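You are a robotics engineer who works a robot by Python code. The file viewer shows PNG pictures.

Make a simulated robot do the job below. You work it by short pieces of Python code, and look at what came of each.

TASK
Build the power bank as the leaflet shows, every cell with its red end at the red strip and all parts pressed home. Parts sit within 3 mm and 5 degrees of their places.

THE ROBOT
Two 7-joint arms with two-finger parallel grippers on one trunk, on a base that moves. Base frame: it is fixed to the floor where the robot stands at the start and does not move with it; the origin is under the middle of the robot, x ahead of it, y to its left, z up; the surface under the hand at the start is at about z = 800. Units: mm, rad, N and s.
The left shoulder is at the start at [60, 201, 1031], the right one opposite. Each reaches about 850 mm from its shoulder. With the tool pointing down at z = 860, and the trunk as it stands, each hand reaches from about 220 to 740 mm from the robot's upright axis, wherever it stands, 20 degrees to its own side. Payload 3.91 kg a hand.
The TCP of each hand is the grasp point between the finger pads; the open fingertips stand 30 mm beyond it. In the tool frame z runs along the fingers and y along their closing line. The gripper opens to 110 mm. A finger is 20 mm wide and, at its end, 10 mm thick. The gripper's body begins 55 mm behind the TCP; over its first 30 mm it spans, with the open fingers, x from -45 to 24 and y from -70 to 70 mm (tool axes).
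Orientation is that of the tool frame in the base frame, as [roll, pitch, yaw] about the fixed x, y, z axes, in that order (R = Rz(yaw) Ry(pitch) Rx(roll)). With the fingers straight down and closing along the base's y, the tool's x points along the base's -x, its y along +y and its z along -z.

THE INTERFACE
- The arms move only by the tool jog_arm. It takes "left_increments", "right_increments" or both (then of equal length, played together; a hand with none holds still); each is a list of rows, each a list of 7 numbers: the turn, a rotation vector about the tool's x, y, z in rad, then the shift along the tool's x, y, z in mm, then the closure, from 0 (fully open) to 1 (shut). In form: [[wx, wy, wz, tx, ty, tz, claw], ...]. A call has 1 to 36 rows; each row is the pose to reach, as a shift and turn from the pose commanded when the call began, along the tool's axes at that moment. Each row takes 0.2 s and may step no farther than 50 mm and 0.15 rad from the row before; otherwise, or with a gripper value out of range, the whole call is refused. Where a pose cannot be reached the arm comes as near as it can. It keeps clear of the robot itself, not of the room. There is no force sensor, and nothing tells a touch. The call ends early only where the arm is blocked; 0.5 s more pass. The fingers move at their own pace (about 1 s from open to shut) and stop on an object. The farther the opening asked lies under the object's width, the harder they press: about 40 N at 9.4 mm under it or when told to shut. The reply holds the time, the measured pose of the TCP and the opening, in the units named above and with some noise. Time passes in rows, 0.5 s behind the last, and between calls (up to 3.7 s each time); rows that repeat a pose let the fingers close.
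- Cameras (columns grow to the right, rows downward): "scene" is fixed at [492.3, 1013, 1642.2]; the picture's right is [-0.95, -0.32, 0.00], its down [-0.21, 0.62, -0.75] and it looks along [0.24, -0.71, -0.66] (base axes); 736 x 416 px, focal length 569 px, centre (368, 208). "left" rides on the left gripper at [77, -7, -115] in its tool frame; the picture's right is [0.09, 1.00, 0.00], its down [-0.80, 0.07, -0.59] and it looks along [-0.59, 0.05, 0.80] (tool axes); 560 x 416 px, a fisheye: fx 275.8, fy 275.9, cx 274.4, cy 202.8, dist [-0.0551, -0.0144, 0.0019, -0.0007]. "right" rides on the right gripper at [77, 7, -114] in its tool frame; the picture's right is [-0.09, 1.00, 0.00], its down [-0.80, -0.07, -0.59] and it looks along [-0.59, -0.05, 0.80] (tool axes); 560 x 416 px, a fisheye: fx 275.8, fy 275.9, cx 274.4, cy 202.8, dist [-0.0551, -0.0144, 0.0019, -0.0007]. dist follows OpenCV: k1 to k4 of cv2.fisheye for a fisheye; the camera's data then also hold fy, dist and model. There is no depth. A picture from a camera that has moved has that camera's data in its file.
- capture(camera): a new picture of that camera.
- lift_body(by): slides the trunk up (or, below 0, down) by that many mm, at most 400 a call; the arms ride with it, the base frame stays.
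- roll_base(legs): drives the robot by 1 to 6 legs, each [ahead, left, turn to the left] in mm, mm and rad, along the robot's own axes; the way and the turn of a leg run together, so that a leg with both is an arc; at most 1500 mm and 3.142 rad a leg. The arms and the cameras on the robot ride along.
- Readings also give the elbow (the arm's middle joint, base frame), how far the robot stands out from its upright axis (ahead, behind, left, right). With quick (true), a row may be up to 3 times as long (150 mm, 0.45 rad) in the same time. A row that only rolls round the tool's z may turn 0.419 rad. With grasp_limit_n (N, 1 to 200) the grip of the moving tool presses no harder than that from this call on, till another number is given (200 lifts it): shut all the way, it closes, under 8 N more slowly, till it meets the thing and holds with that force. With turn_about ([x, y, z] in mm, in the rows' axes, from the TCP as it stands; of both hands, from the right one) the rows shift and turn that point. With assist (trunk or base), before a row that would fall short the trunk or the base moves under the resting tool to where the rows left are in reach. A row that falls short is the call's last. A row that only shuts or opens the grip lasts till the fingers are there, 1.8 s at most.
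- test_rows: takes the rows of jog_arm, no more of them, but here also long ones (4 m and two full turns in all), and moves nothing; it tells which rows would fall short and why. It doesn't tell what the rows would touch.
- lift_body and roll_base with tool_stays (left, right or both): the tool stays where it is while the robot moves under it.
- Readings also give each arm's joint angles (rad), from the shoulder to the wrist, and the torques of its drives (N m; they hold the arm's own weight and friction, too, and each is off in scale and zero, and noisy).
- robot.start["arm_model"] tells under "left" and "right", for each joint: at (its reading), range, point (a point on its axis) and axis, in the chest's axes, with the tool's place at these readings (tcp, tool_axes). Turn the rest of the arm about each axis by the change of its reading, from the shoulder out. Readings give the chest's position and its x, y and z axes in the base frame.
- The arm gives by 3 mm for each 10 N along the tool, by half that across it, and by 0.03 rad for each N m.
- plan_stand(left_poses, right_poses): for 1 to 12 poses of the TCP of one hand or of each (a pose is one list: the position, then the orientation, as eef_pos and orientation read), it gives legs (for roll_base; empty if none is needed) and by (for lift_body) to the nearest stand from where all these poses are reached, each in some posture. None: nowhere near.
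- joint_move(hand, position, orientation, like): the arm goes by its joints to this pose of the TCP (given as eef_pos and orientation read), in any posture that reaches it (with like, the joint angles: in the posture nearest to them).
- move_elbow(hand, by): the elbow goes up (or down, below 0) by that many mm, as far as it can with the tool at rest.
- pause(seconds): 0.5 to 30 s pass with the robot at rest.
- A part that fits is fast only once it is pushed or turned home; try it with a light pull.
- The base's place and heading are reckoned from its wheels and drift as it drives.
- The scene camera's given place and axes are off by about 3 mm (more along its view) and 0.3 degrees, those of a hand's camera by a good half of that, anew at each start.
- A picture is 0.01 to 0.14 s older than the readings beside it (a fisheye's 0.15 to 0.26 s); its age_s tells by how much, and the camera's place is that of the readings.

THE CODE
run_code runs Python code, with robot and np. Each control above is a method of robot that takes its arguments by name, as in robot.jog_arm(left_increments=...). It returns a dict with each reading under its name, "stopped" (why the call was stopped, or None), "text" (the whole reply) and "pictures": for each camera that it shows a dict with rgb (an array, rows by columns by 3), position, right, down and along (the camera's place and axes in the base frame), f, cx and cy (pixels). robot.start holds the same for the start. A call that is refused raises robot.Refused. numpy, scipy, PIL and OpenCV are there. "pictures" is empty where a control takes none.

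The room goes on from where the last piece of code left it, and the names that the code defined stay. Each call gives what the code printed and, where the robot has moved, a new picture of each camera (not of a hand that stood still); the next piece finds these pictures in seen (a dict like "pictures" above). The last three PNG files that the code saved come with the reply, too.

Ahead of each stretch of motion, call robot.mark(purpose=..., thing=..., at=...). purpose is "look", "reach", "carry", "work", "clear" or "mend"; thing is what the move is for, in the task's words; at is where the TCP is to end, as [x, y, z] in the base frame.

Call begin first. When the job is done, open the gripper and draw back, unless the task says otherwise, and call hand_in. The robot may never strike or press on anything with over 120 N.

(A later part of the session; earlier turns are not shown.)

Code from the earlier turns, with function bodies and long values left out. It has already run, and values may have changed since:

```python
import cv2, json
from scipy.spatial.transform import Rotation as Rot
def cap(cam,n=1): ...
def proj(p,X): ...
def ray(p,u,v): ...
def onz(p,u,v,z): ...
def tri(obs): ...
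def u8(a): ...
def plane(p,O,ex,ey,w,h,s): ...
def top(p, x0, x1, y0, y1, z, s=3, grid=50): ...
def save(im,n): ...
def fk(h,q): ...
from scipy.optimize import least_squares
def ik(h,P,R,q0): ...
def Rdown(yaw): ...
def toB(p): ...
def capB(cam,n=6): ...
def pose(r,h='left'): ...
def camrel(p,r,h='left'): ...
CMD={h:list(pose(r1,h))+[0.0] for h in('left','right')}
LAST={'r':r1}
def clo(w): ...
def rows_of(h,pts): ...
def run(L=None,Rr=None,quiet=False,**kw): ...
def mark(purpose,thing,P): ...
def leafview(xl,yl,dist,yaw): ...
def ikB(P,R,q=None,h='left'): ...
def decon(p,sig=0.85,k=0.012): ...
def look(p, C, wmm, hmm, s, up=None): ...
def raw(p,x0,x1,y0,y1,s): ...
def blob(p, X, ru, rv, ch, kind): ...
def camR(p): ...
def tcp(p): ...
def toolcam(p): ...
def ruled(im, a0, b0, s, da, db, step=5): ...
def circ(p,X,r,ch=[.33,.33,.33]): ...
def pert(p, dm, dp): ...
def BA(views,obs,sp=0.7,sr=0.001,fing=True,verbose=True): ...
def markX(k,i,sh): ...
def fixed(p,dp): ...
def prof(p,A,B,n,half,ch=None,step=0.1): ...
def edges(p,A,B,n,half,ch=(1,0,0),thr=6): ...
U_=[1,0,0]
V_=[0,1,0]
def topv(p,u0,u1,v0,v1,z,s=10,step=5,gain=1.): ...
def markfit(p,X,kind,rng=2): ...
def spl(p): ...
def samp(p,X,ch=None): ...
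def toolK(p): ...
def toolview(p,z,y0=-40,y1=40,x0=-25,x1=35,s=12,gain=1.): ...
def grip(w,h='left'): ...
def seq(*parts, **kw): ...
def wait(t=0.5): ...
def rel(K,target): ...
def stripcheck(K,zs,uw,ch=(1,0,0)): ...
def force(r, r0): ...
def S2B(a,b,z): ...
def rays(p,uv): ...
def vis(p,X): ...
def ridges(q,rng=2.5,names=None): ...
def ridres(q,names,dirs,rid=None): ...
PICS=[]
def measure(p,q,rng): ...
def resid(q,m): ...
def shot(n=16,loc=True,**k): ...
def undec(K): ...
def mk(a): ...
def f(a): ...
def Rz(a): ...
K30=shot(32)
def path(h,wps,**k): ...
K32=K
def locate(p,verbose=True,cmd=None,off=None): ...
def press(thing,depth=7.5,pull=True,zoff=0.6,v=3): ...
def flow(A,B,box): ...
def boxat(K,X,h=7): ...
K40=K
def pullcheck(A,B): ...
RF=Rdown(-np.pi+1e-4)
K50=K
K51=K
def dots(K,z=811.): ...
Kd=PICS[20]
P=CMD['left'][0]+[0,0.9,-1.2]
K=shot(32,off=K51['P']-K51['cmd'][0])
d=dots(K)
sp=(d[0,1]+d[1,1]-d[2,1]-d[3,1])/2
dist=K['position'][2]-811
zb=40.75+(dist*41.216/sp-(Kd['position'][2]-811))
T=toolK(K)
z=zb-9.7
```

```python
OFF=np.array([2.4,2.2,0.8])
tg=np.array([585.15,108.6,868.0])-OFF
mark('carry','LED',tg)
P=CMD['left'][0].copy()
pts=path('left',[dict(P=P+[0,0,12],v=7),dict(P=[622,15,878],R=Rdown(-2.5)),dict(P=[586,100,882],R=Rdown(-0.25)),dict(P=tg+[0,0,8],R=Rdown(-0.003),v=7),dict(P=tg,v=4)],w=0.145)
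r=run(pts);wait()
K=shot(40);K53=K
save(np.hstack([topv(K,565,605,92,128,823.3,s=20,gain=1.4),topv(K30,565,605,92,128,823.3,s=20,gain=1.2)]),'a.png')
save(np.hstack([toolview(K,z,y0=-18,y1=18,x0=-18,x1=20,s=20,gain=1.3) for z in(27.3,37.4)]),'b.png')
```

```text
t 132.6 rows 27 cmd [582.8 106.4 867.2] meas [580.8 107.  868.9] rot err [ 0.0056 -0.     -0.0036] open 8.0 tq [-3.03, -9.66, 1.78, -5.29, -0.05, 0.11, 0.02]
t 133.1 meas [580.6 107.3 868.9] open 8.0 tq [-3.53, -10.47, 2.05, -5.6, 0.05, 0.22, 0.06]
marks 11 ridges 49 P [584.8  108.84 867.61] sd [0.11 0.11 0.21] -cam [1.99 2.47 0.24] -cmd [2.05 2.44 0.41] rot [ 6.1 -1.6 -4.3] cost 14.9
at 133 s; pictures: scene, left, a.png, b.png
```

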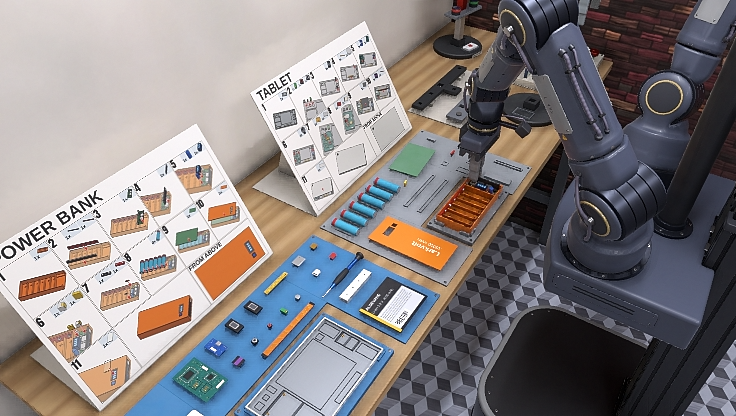

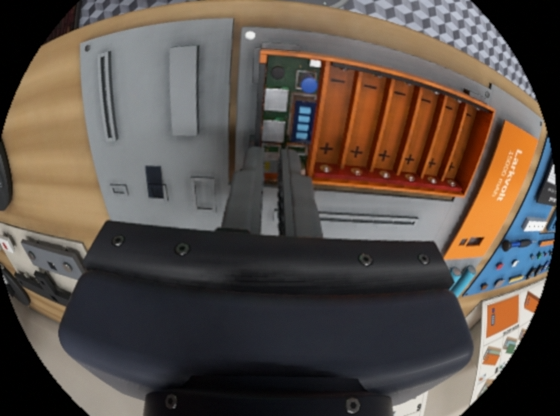

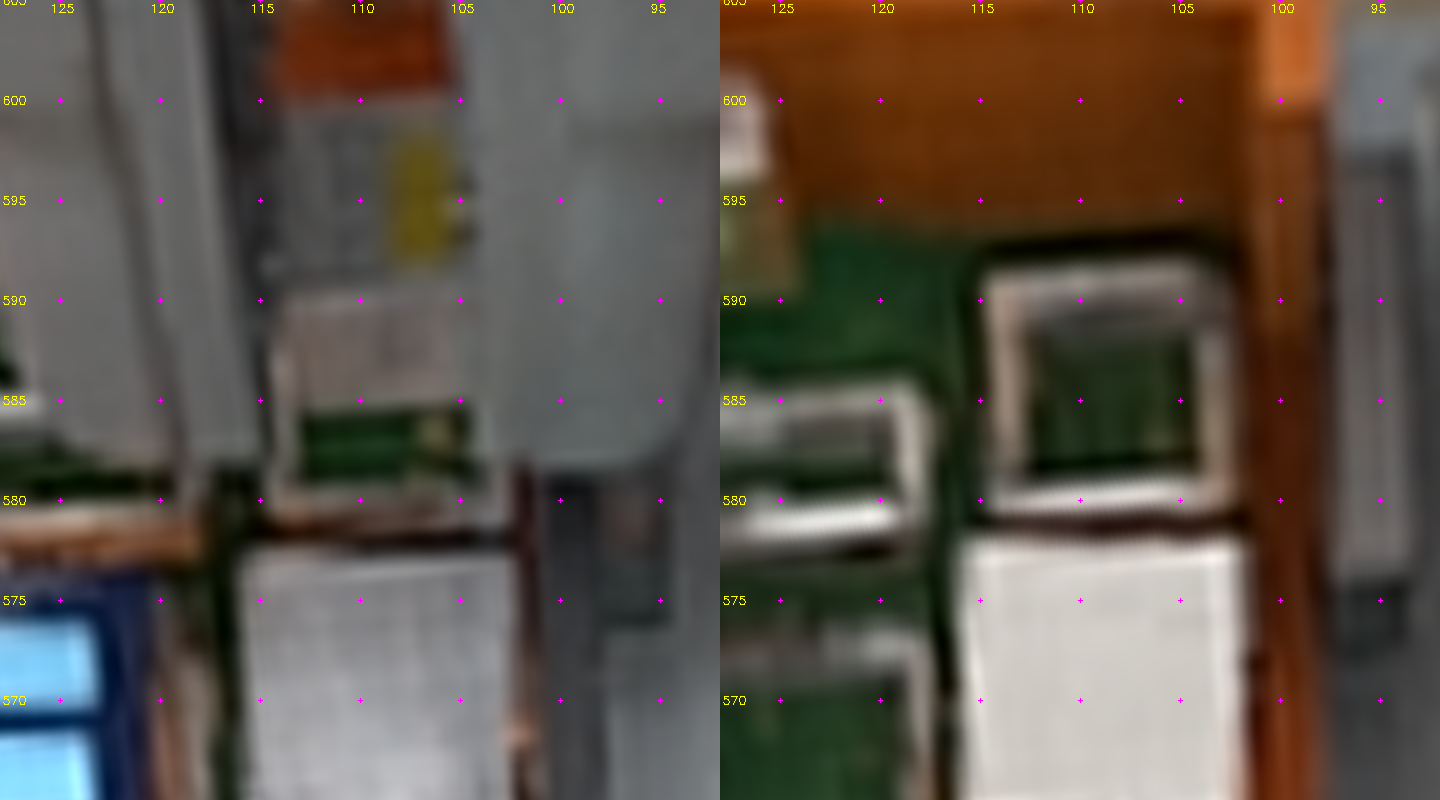

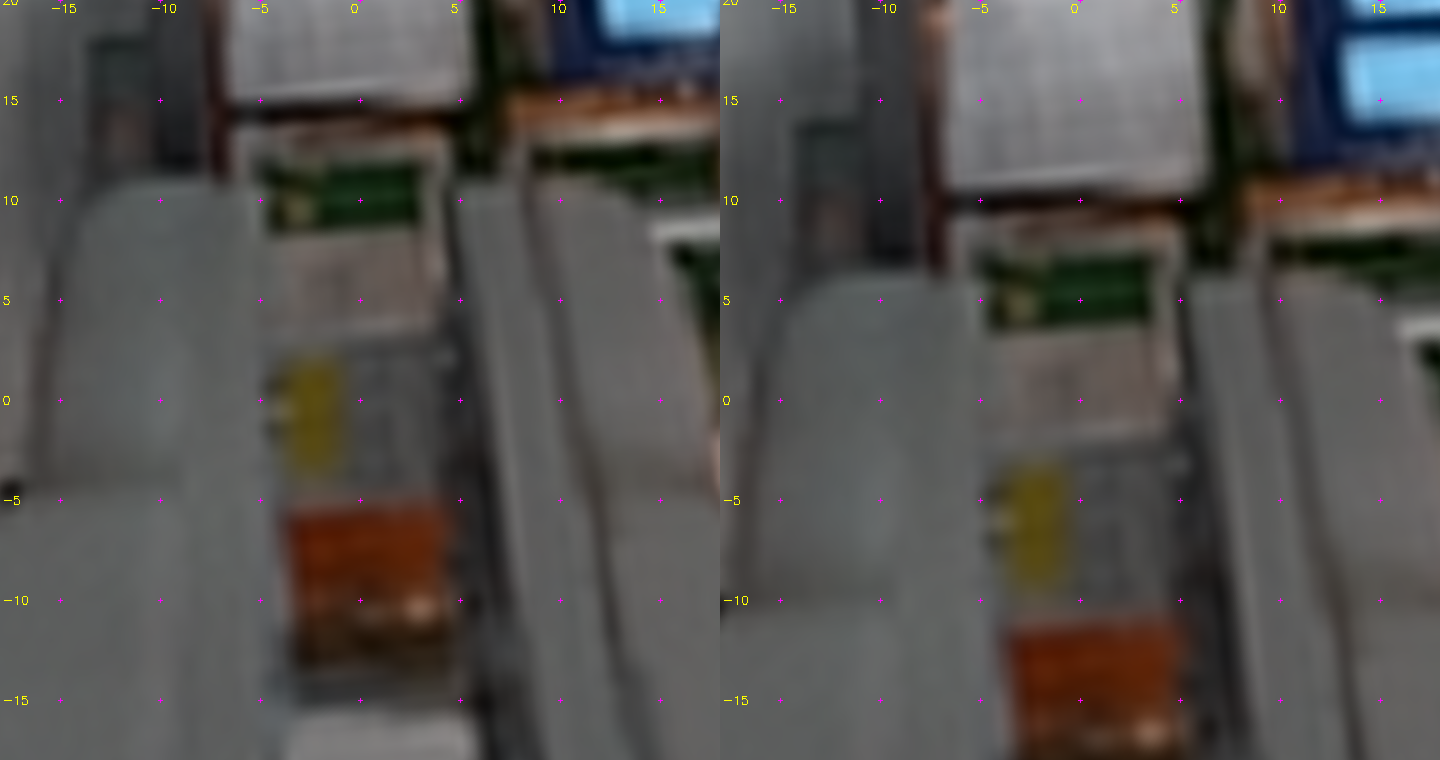

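```python
tg=rel(K53,[584.95,108.5,865.6])
mark('carry','LED',tg)
r0=LAST['r']
r=seq([dict(P=tg,v=1.2)]);r=wait();print(force(r,r0))
K=shot(40);K54=K
save(np.hstack([topv(K,565,605,92,128,823.3,s=20,gain=1.4),toolview(K,37.4,y0=-18,y1=18,x0=-18,x1=22,s=20,gain=1.3)]),'a.png')
for x in(K30,K32,K53,K54):
    print(edges(x,[581,106.5,823.3],[581,111.5,823.3],U_,11,(.5,0,.5),25),edges(x,[581.6,108.5,823.3],[583.2,108.5,823.3],V_,7.5,(.5,0,.5),20))
```

```text
t 134.0 rows 4 cmd [582.9 106.1 865.2] meas [582.9 105.3 865.6] rot err [ 0.0056 -0.     -0.0056] open 8.0 tq [-3.4, -10.46, 2.03, -5.68, 0.05, 0.18, 0.06]
t 134.5 meas [582.1 106.  865.2] open 8.0 tq [-3.6, -10.01, 2.02, -5.77, 0.04, 0.2, 0.06]
[-0.2  0.1  0.6]
marks 10 ridges 49 P [584.93 108.66 865.61] sd [0.1 0.1 0.2] -cam [ 0.95  1.82 -0.04] -cmd [2.02 2.6  0.42] rot [ 8.  -0.1 -5. ] cost 10.7
[(578.0, -128), (579.5, 163), (580.8, -151), (582.4, 28), (590.3, 45), (591.8, -88)] [(102.5, 57), (104.0, -80), (106.8, -21), (112.7, 68), (114.4, -45)]
[] [(102.4, 37), (105.8, 45), (110.0, -30)]
[(577.1, -80), (578.4, 36), (581.0, -44), (584.6, 59)] [(104.4, -47), (113.0, 59), (114.3, -39), (115.1, 22)]
[(577.3, -91), (578.3, 53), (580.9, -48), (583.6, 59)] [(104.3, -45), (112.9, 45), (113.8, 50), (114.8, -51)]
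at 135 s; pictures: scene, a.png
```

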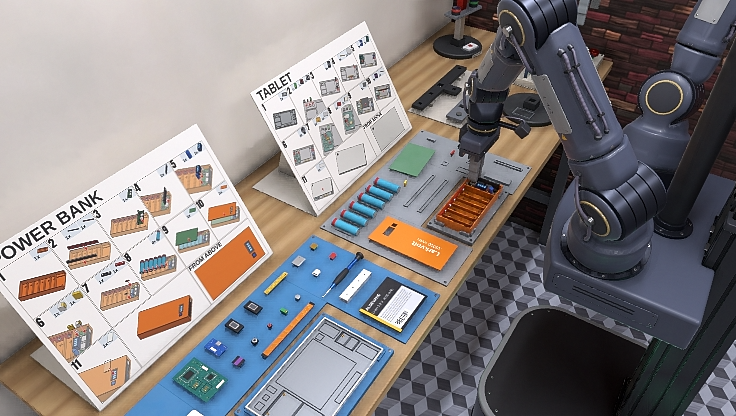

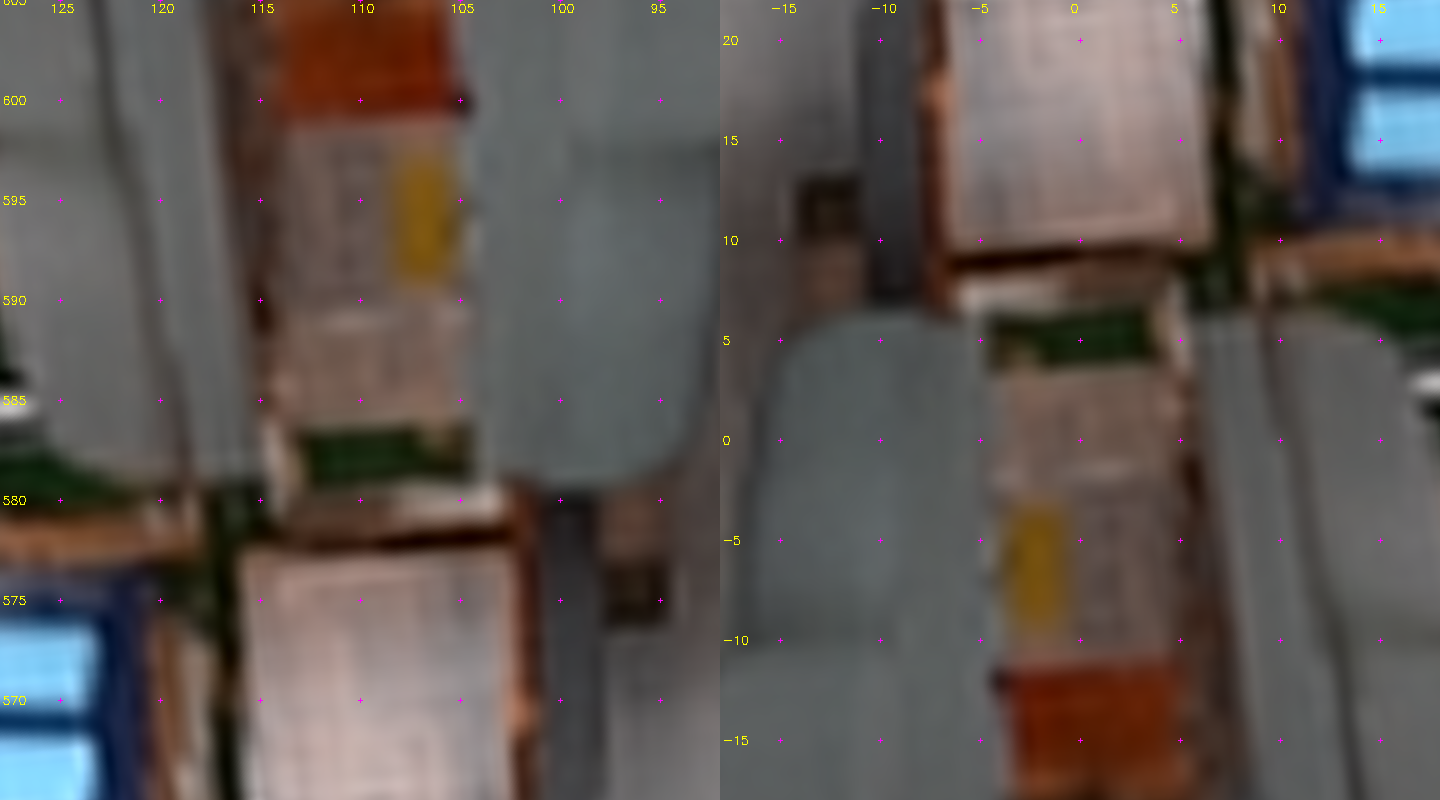

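```python
mark('carry','LED',CMD['left'][0])
r=seq(12.5);wait(0.7)
K=shot(32);K55=K
save(np.hstack([topv(K,565,605,92,128,z,s=20,gain=1.4) for z in(823.3,830.5)]),'a.png')
```

```text
t 135.1 rows 1 cmd [582.9 106.1 865.2] meas [582.4 105.5 866.8] rot err [-0.0006 -0.004  -0.0026] open 13.2 tq [-3.39, -10.07, 2.08, -5.61, 0.06, 0.16, 0.06]
t 135.8 meas [582.4 105.5 866.7] open 13.2 tq [-3.57, -10.05, 1.95, -5.53, 0.06, 0.18, 0.06]
marks 10 ridges 49 P [585.04 107.84 865.49] sd [0.09 0.1  0.2 ] -cam [ 2.92  1.63 -0.05] -cmd [2.14 1.78 0.3 ] rot [ 0.5 -4.5 -6.4] cost 9.9
at 136 s; pictures: scene, left, a.png
```

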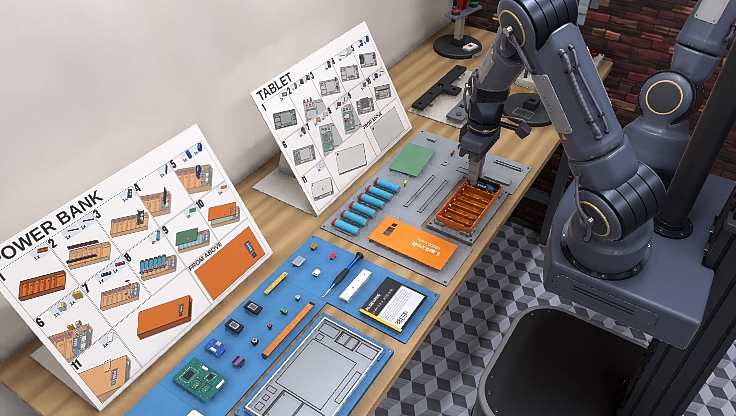

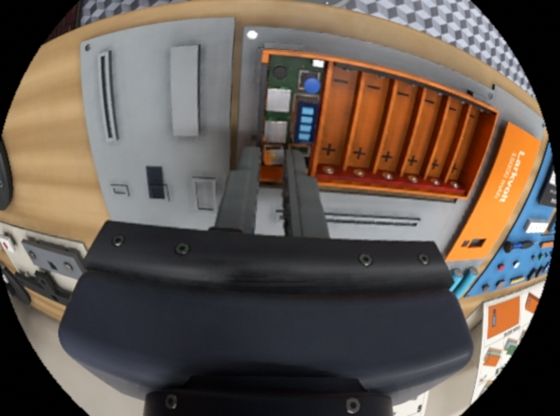

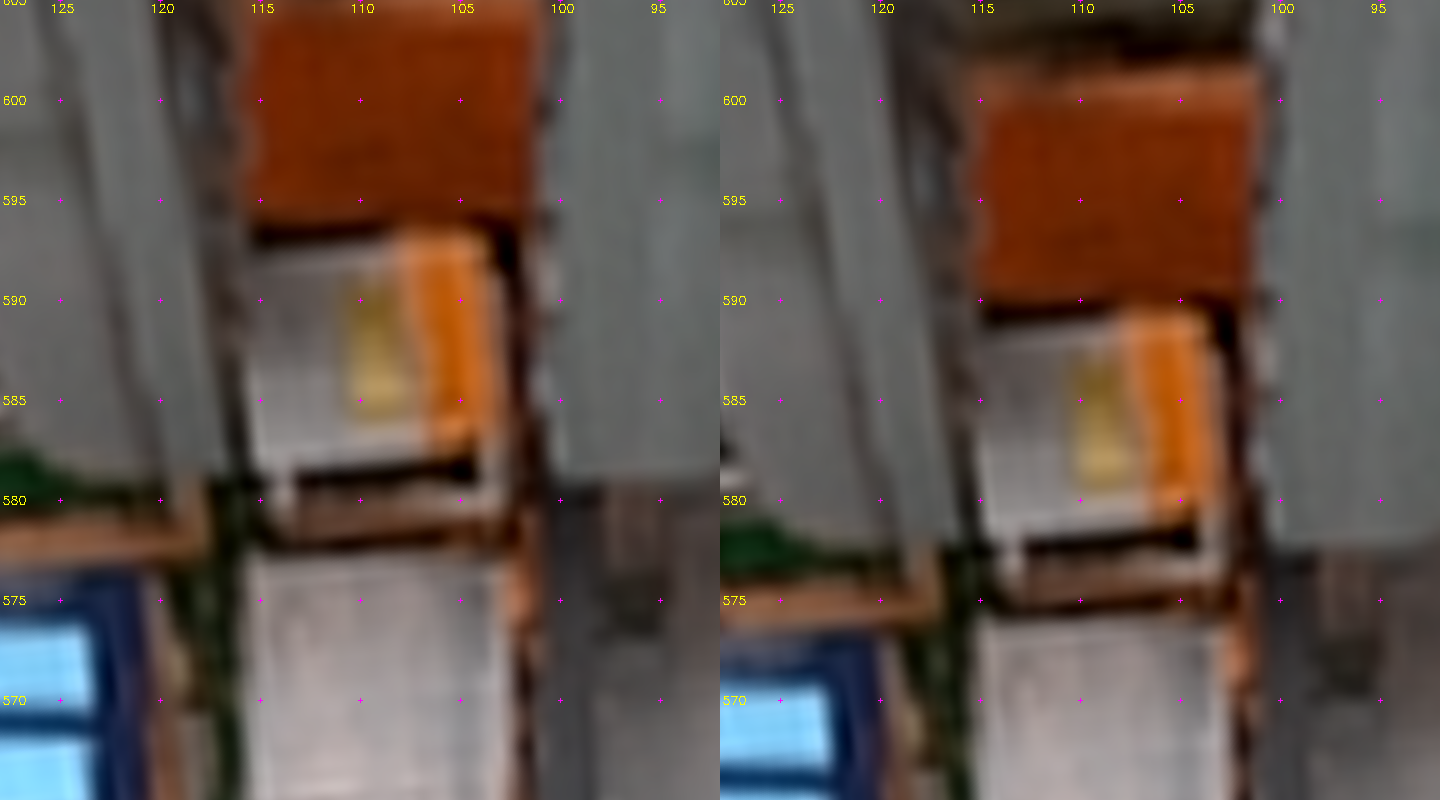

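```python
K=decon(shot(60),.01,1e-6)
def wire(K,im,u1,v1,z,s,pts,col):
    q=[onz(K,*proj(K,p),z) for p in pts];q=[(int((v1-x[1])*s),int((u1-x[0])*s)) for x in q]
    for a,b in zip(q[:-1],q[1:]):cv2.line(im,a,b,col,1)
ims=[]
for th,vb in((19.5,112.0),(19.5,112.4)):
    im=topv(K,574,598,98,120,826,s=34,gain=1.4)
    t=np.radians(th);a=np.array([0,-np.cos(t),np.sin(t)])*9;b=np.array([0,np.sin(t),np.cos(t)])*10
    for u in(581.2,590.2):
        o=np.array([u,vb,820.3]);wire(K,im,598,120,826,34,[o,o+a,o+a+b,o+b,o],(0,255,0))
    for d in(a,a+b,b):wire(K,im,598,120,826,34,[np.array([581.2,vb,820.3])+d,np.array([590.2,vb,820.3])+d],(0,255,0))
    wire(K,im,598,120,826,34,[[580.9,103.85,823.3],[590.5,103.85,823.3],[590.5,113.45,823.3],[580.9,113.45,823.3],[580.9,103.85,823.3]],(0,200,255))
    ims.append(im)
save(np.hstack(ims),'a.png')
```

```text
marks 10 ridges 49 P [585.04 107.84 865.49] sd [0.09 0.1  0.2 ] -cam [ 2.92  1.63 -0.05] -cmd [2.14 1.78 0.3 ] rot [ 0.5 -4.5 -6.4] cost 9.7
at 136 s; pictures: a.png
```

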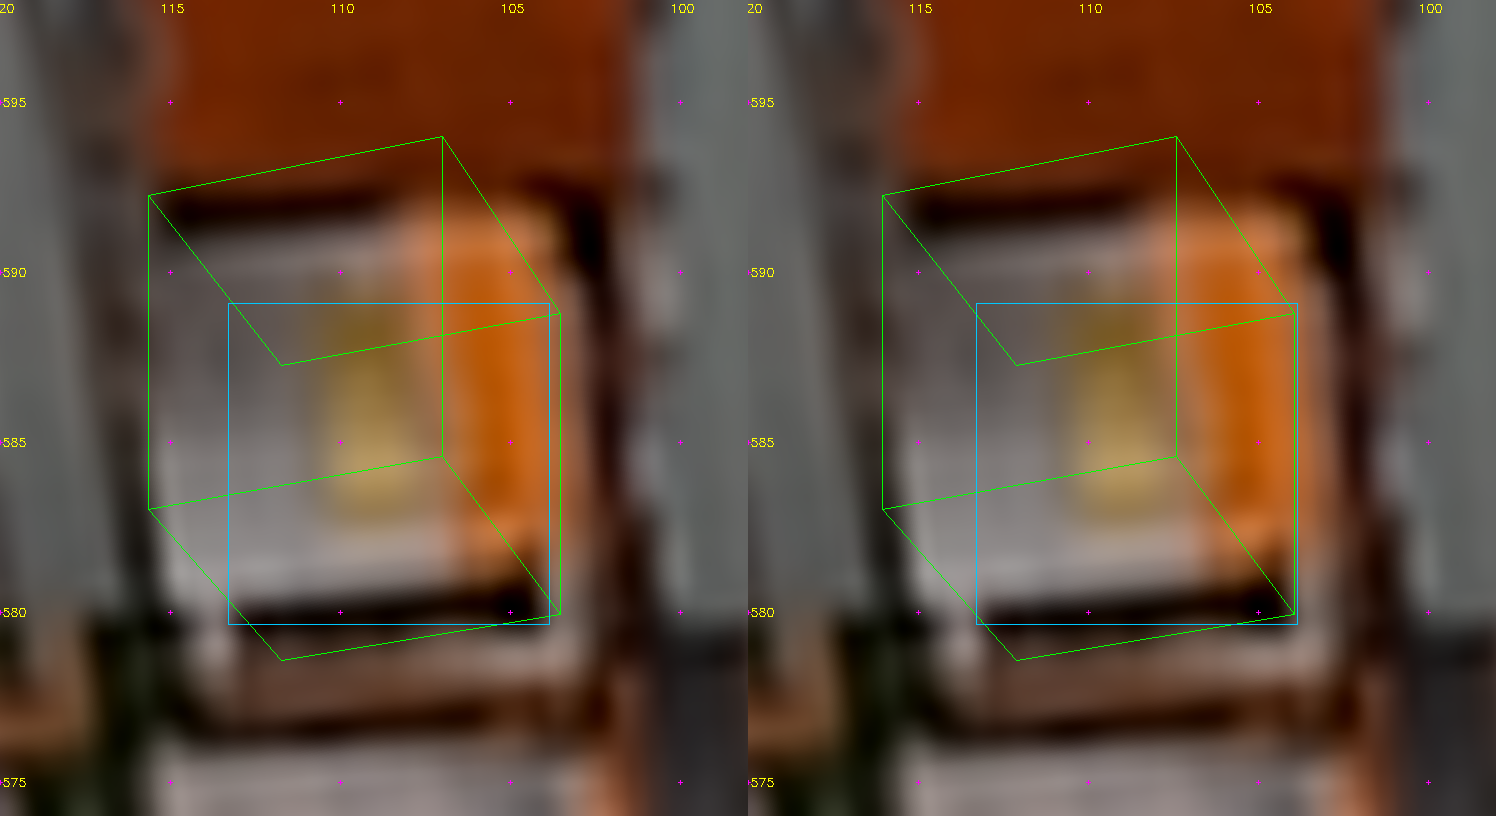

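```python
def cube(a):
    R=Rot.from_rotvec(a[3:]).as_matrix();o=a[:3]
    # o = near,+v bottom corner
    f=lambda i,j,k:o+R@np.array([9.*i,-9.*j,10.*k]);return f
ob={(0,0,1):(580.3,115.2),(0,1,1):(581.2,106.4),(1,1,1):(591.6,107.7),(1,0,1):(591.0,115.7),(1,1,0):(591.2,103.3),(0,1,0):(581.0,103.4)}
def f(a):
    c=cube(a);return np.r_[np.concatenate([(onz(K,*proj(K,c(*k)),826)[:2]-v)/(.3 if k[2] else .6) for k,v in ob.items()]),(a[2]-820.3)/.2]
s=least_squares(f,[582,112,820.3,-.3,-.4,0]);print(np.round(s.x,2),np.round(s.fun,1));c=cube(s.x)
for k in[(i,j,k) for k in(0,1) for i in(0,1) for j in(0,1)]:print(k,np.round(c(*k),1))
im=topv(K,574,598,98,120,826,s=34,gain=1.4)
for k in(0,1):wire(K,im,598,120,826,34,[c(0,0,k),c(0,1,k),c(1,1,k),c(1,0,k),c(0,0,k)],(0,255,0))
save(im,'a.png')
S=capB('scene',16);save(raw(S,460,510,165,200,22),'b.png')
```

```text
[ 5.8319e+02  1.1129e+02  8.2030e+02 -3.8000e-01 -4.3000e-01 -2.0000e-02] [ 0.5 -0.3 -0.3  0.9  0.4 -1.3 -0.6  0.9 -0.1  0.3  0.2 -0.8 -0. ]
(0, 0, 0) [583.2 111.3 820.3]
(0, 1, 0) [582.3 102.9 823.5]
(1, 0, 0) [591.4 111.8 824. ]
(1, 1, 0) [590.5 103.5 827.2]
(0, 0, 1) [579.2 114.9 828.7]
(0, 1, 1) [578.3 106.5 831.9]
(1, 0, 1) [587.4 115.5 832.4]
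(1, 1, 1) [586.5 107.1 835.6]
at 136 s; pictures: a.png, b.png
```

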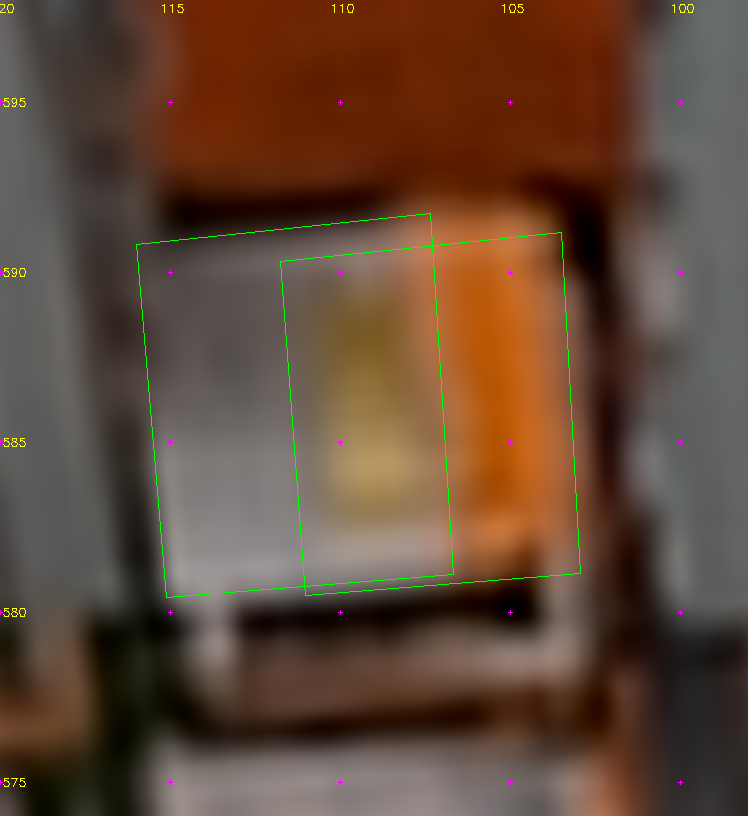

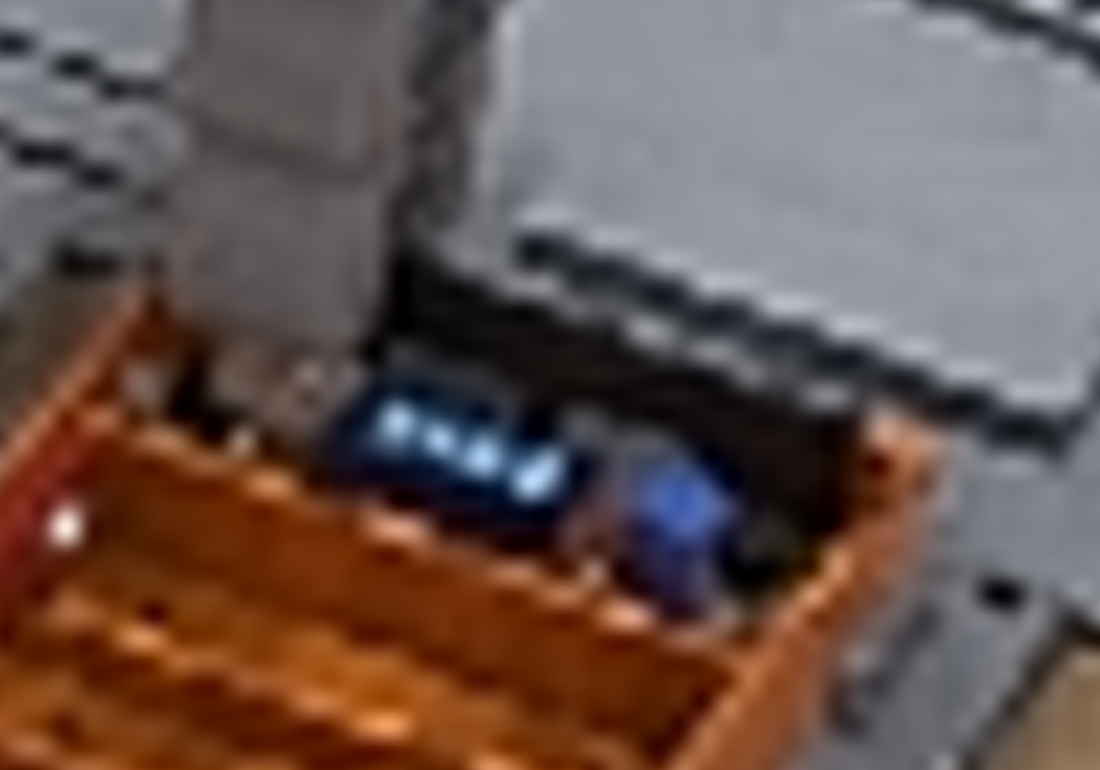

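```python
A=rel(K,[585.0,107.8,868.3]);B=rel(K,[585.0,100.3,868.0]);C=rel(K,[585.0,100.3,862.6])
mark('mend','LED',C)
R=CMD['left'][1]
r=run([(A,R,CMD['left'][2]),(A*.5+B*.5,R,clo(7.3)),(B,R,clo(7.3)),(B,R,clo(7.3))]+[(B+(C-B)*t,R,clo(7.3)) for t in(.3,.5,.7,.85,1)]);r=wait();print(force(r,r0))
K=shot(32)
save(np.hstack([topv(K,565,605,92,128,826,s=20,gain=1.5)]),'a.png')
```

```text
t 137.9 rows 9 cmd [582.9  98.5 862.3] meas [581.3  97.9 864.1] rot err [-0.0006 -0.004  -0.0026] open 7.9 tq [-3.47, -9.54, 1.42, -4.77, -0.04, 0.27, 0.11]
t 138.6 meas [581.1  98.1 863.7] open 7.9 tq [-3.21, -9.61, 1.67, -5.0, 0.01, 0.29, 0.07]
[ 0.  -0.4  2.6]
marks 10 ridges 49 P [584.71 100.08 862.8 ] sd [0.1  0.12 0.22] -cam [1.49 0.99 1.48] -cmd [1.84 1.56 0.49] rot [ 0.  -4.2 -5.6] cost 12.5
at 139 s; pictures: scene, left, a.png
```

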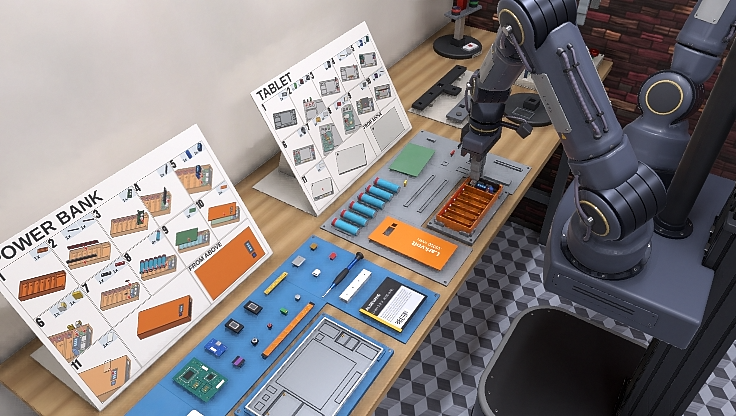

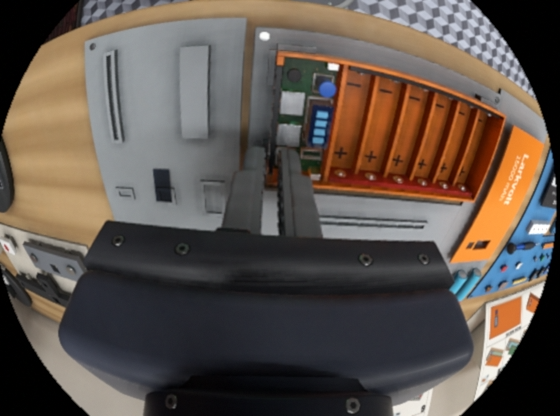

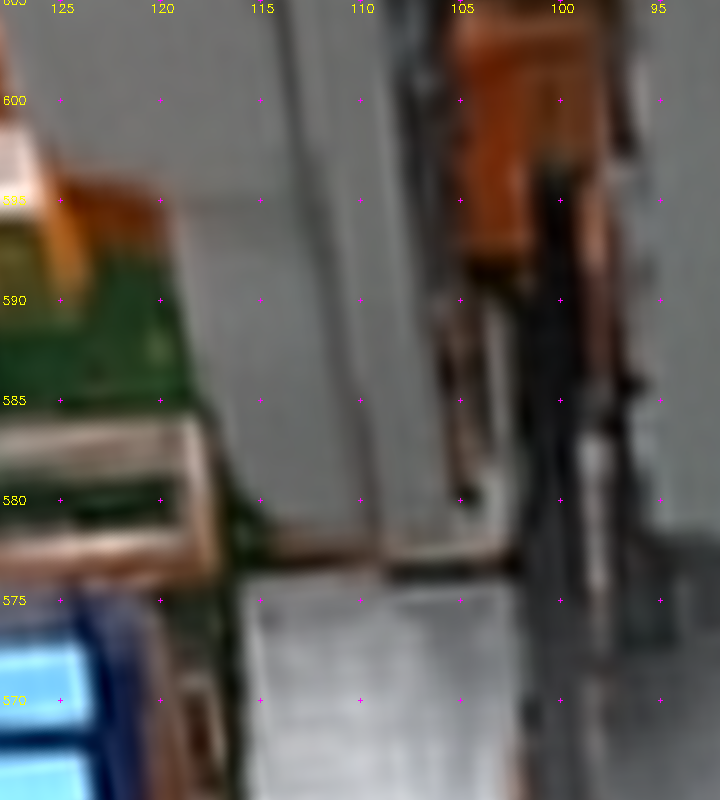

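```python
C=CMD['left'][0]+[0,0,-3.0]
mark('mend','LED',C)
r=seq([dict(P=C,v=1.0)]);r=wait();print(force(r,r0))
K=shot(32)
save(np.hstack([topv(K,565,605,92,128,826,s=20,gain=1.7)]),'a.png')
```

```text
t 139.9 rows 5 cmd [582.9  98.5 859.3] meas [581.4  97.8 860.4] rot err [-0.0006 -0.004  -0.0026] open 7.9 tq [-3.46, -8.93, 1.45, -4.54, 0.08, 0.47, 0.12]
t 140.6 meas [581.4  97.9 860.1] open 7.9 tq [-3.25, -9.34, 1.69, -4.29, 0.16, 0.48, 0.09]
[ 1.4 -0.6  3. ]
marks 10 ridges 49 P [585.14  99.38 860.07] sd [0.12 0.12 0.21] -cam [3.18 0.32 1.3 ] -cmd [2.28 0.87 0.77] rot [ 1.7 -3.8 -5.4] cost 13.2
at 141 s; pictures: scene, left, a.png
```

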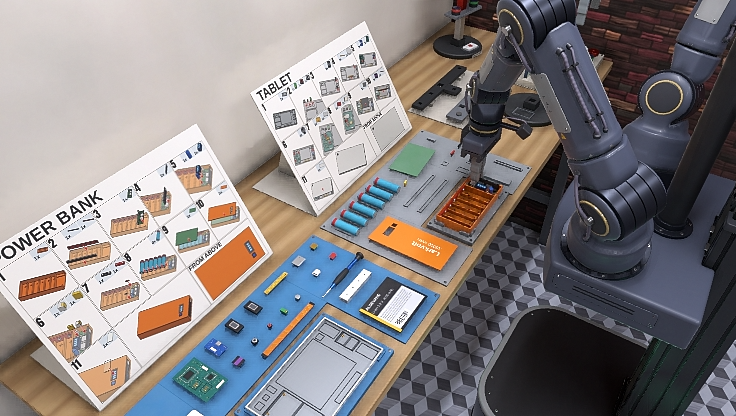

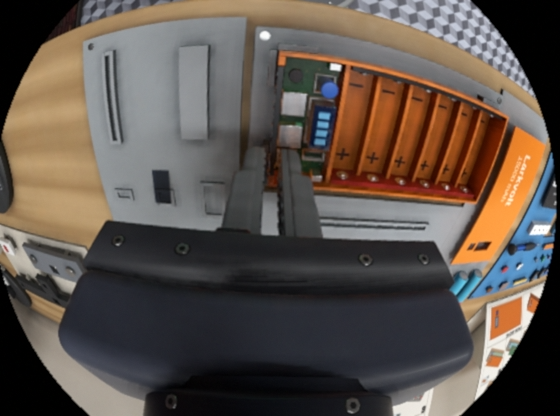

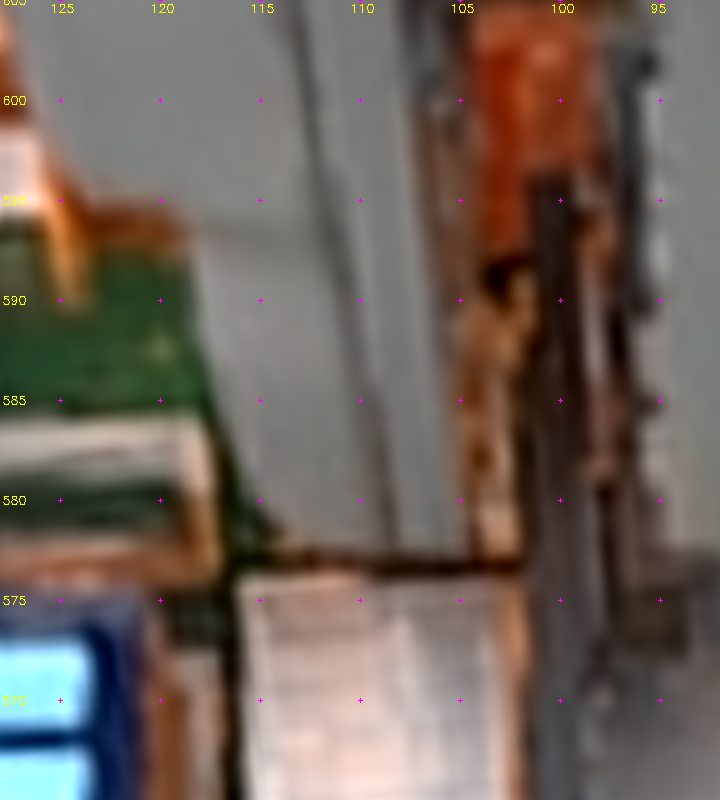

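```python
Ka,_=press('LED',8.5,pull=False)
P=CMD['left'][0].copy()
tg=np.array([588,112,880.])-OFF
mark('clear','LED',tg)
r=seq([dict(P=[P[0],P[1],868],v=8),dict(P=tg,c=clo(44),v=10)]);wait()
K=shot(40);K56=K
save(np.hstack([topv(K,565,605,95,140,z,s=17,gain=1.3) for z in(823.3,830.3)]),'a.png')
```

```text
t 142.3 meas [581.1  98.1 858.9] open 8.0 tq [-2.01, -4.43, 0.64, -3.48, 0.01, -0.37, 0.07]
F [-1.9  2.2 19. ]
marks 10 ridges 47 P [584.74  99.52 858.1 ] sd [0.12 0.12 0.22] -cam [ 2.06  1.77 -1.09] -cmd [1.87 1.   7.3 ] rot [ 5.1 -5.4 -4.6] cost 14.4
t 143.9 rows 6 cmd [585.6 109.8 879.2] meas [584.4 110.5 879.2] rot err [ 0.0046  0.001  -0.0046] open 43.9 tq [-3.3, -10.12, 1.93, -5.94, 0.03, 0.23, 0.04]
t 144.4 meas [584.5 110.6 879.2] open 43.9 tq [-3.53, -9.51, 2.0, -5.8, 0.03, 0.17, 0.08]
marks 10 ridges 47 P [587.63 112.19 878.71] sd [0.11 0.1  0.21] -cam [ 3.11  1.22 -0.54] -cmd [ 2.03  2.39 -0.49] rot [ 6.4 -2.6 -4.9] cost 8.2
at 144 s; pictures: scene, left, a.png
```

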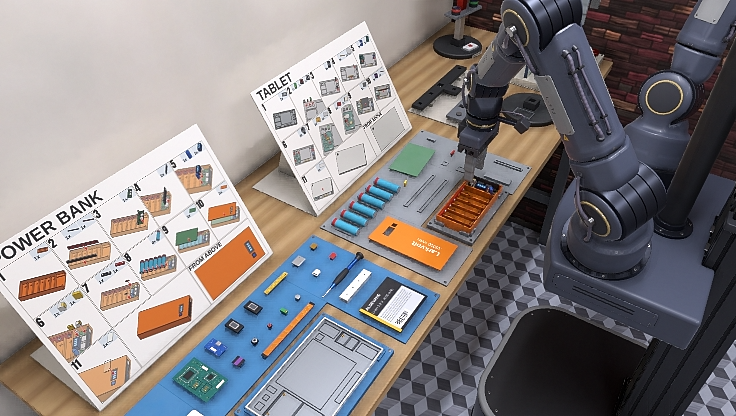

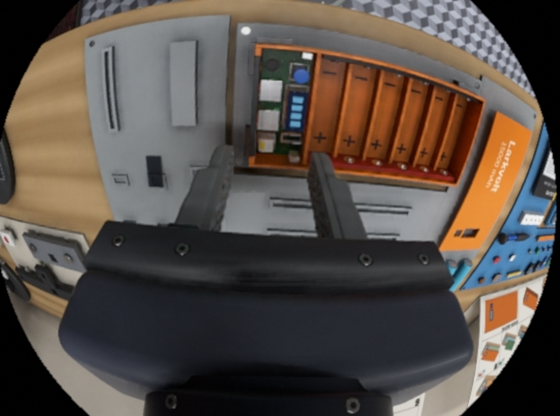

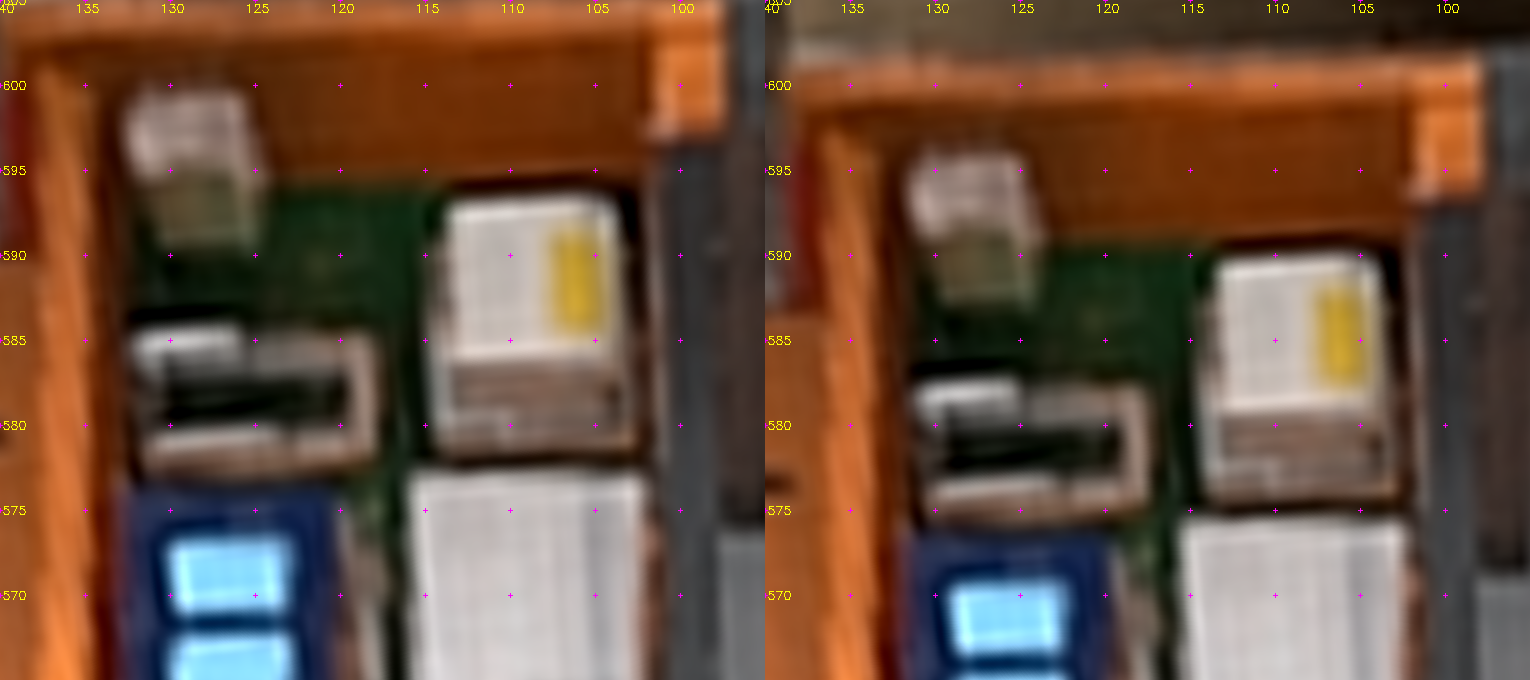

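```python
OFF=np.array([1.6,1.4,-0.1])
tg=np.array([721,184.5,857.])-OFF
mark('reach','fuse',tg)
r=seq([dict(P=[712,180,870],R=Rdown(0.29),c=clo(17),v=36),dict(P=tg,v=6)]);wait()
K=shot(32,off=OFF);K60=K
save(np.hstack([toolview(K,K['P'][2]-z,y0=-22,y1=30,x0=-20,x1=22,s=15,gain=1.3) for z in(816.5,804.5)]),'a.png')
```

```text
t 147.1 rows 8 cmd [719.4 183.1 857.1] meas [717.9 182.4 857.9] rot err [0.0006 0.0002 0.0026] open 16.7 tq [-5.17, -13.24, 2.18, -6.34, 0.03, 0.17, 0.09]
t 147.6 meas [717.9 182.4 857.8] open 16.7 tq [-4.91, -13.48, 2.23, -6.47, 0.05, 0.19, 0.07]
marks 2 ridges 5 P [720.36 183.92 857.61] sd [0.3  0.44 0.71] -cam [1.93 1.79 0.13] -cmd [0.96 0.82 0.51] rot [2.6 0.  2.4] cost 1.1
at 148 s; pictures: scene, left, a.png
```

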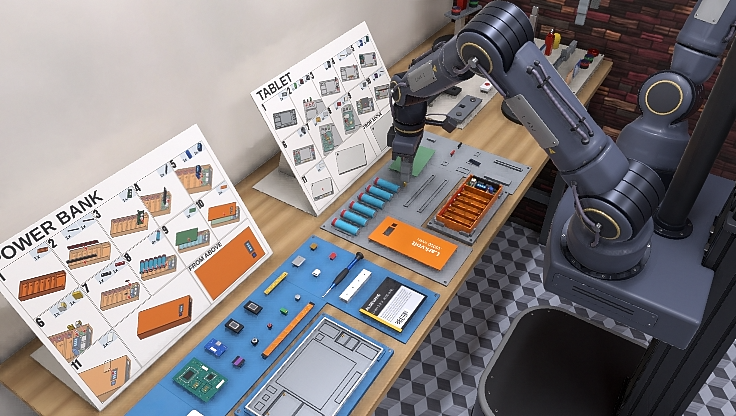

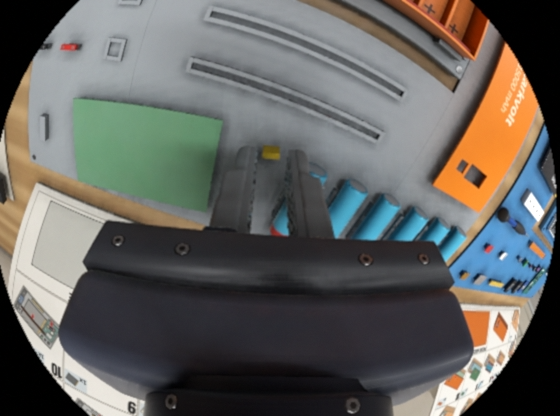

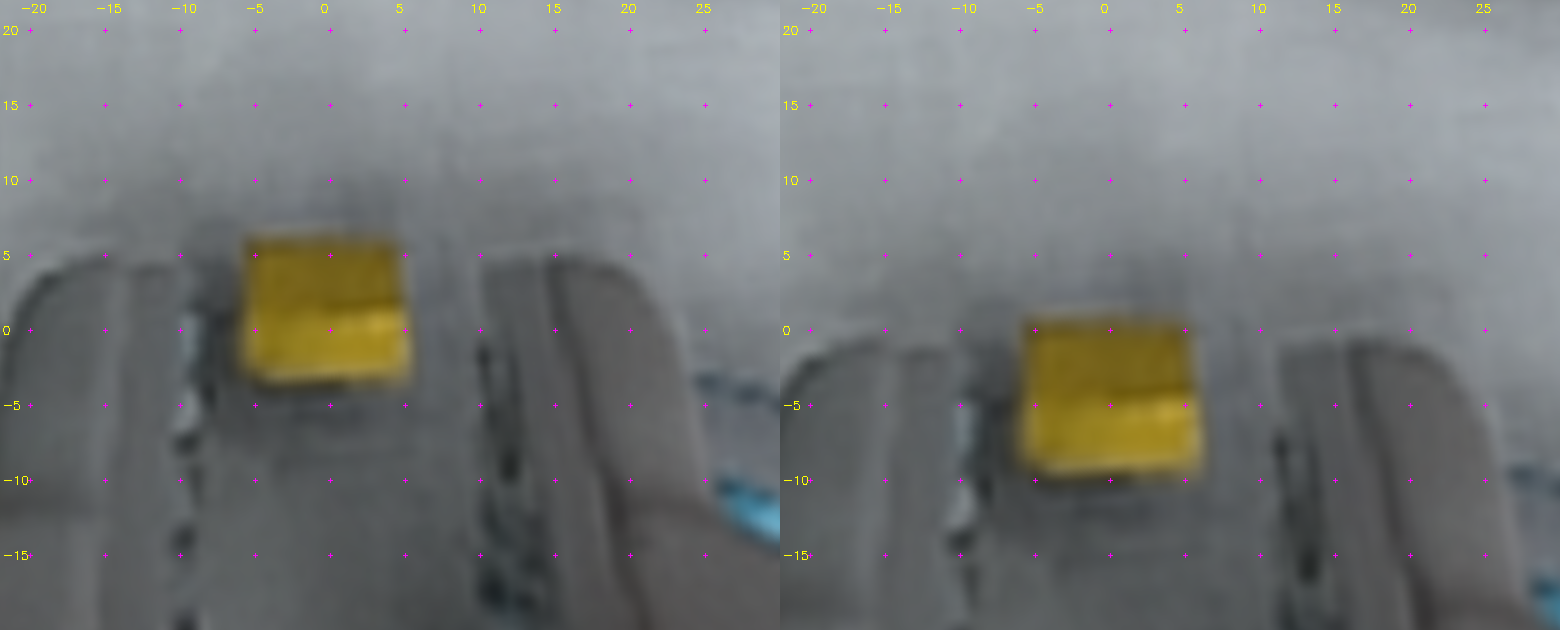

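```python
tgt=K60['P']+K60['R']@np.array([-1.0,-0.3,0]);tgt[2]=844.3
P=rel(K60,tgt)
mark('reach','fuse',P)
r=seq([dict(P=P,v=5)],0,grasp_limit_n=30);wait()
K61=shot(32,off=K60['P']-K60['cmd'][0])
save(np.hstack([toolview(K61,z,y0=-15,y1=15,x0=-15,x1=18,s=20,gain=1.5) for z in(27.7,39.9)]),'b.png')
OFF=np.array([2.1,2.2,0.5])
tg=np.array([582.2,125.0,866.0])-OFF
mark('carry','fuse',tg)
r=seq([dict(P=P+[0,0,14],v=8),dict(P=[700,176,884],v=24),dict(P=[592,129,884],R=Rdown(0.003),v=36),dict(P=tg+[0,0,12],v=10),dict(P=tg,v=6)]);wait()
K=shot(40);K62=K
save(np.hstack([topv(K,565,605,108,142,823.3,s=20,gain=1.5),toolview(K,39.9,y0=-15,y1=15,x0=-20,x1=20,s=20,gain=1.5)]),'a.png')
for x in(K30,K56,K62):
    print(edges(x,[582,122,823.3],[582,129,823.3],U_,7,(.5,0,.5),20),edges(x,[580.3,125,823.3],[581.5,125,823.3],V_,8.5,(.5,0,.5),20))
T=toolK(K);print(edges(T,[0,-3,27.7],[0,3,27.7],U_,10,(1,.5,-1.5),10),edges(T,[0,-3,39.9],[0,3,39.9],U_,4,(1,.5,-1.5),10))
```

```text
t 149.4 rows 6 cmd [720.4 183.1 843.8] meas [719.8 184.  844.6] rot err [0.0054 0.0048 0.0056] open 9.9 tq [-4.87, -13.53, 2.21, -6.61, 0.09, 0.26, 0.02]
t 149.9 meas [719.9 184.1 844.7] open 9.9 tq [-5.03, -13.84, 2.16, -6.28, 0.04, 0.17, 0.07]
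marks 2 ridges 5 P [721.95 184.42 845.15] sd [0.36 0.49 0.76] -cam [1.27 0.46 0.75] -cmd [1.51 1.32 1.37] rot [4.4 4.7 2. ] cost 2.2
t 152.7 rows 12 cmd [580.1 122.8 865.5] meas [579.8 121.1 866.7] rot err [0.0046 0.002  0.0034] open 9.9 tq [-3.65, -9.75, 1.83, -5.29, -0.02, 0.12, 0.1]
t 153.2 meas [580.  121.3 867.1] open 9.9 tq [-3.18, -10.23, 2.18, -5.75, 0.09, 0.24, 0.05]
marks 10 ridges 47 P [582.46 123.33 866.38] sd [0.1  0.09 0.19] -cam [ 1.4   0.77 -0.64] -cmd [2.36 0.53 0.88] rot [4.1 1.3 1.7] cost 10.5
[(578.2, 90), (579.6, -84), (581.9, 36), (583.9, 33), (585.4, -60)] [(117.6, 104), (118.9, -95), (124.7, 23), (130.9, 70), (132.0, -74)]
[(577.1, 35), (578.7, 35), (579.9, -94), (582.8, 55), (585.7, -76)] [(117.9, 96), (119.3, -71), (130.2, 37), (132.0, -21)]
[(576.6, 30), (579.6, -35), (582.3, 33)] [(117.9, -33), (119.4, -20), (130.1, 38)]
[(-9.0, -10), (-4.5, 18), (-3.1, -30), (-2.2, 13), (2.0, 16), (8.1, -67), (9.1, 17)] [(2.2, -60), (3.3, 15)]
at 153 s; pictures: scene, left, b.png, a.png
```

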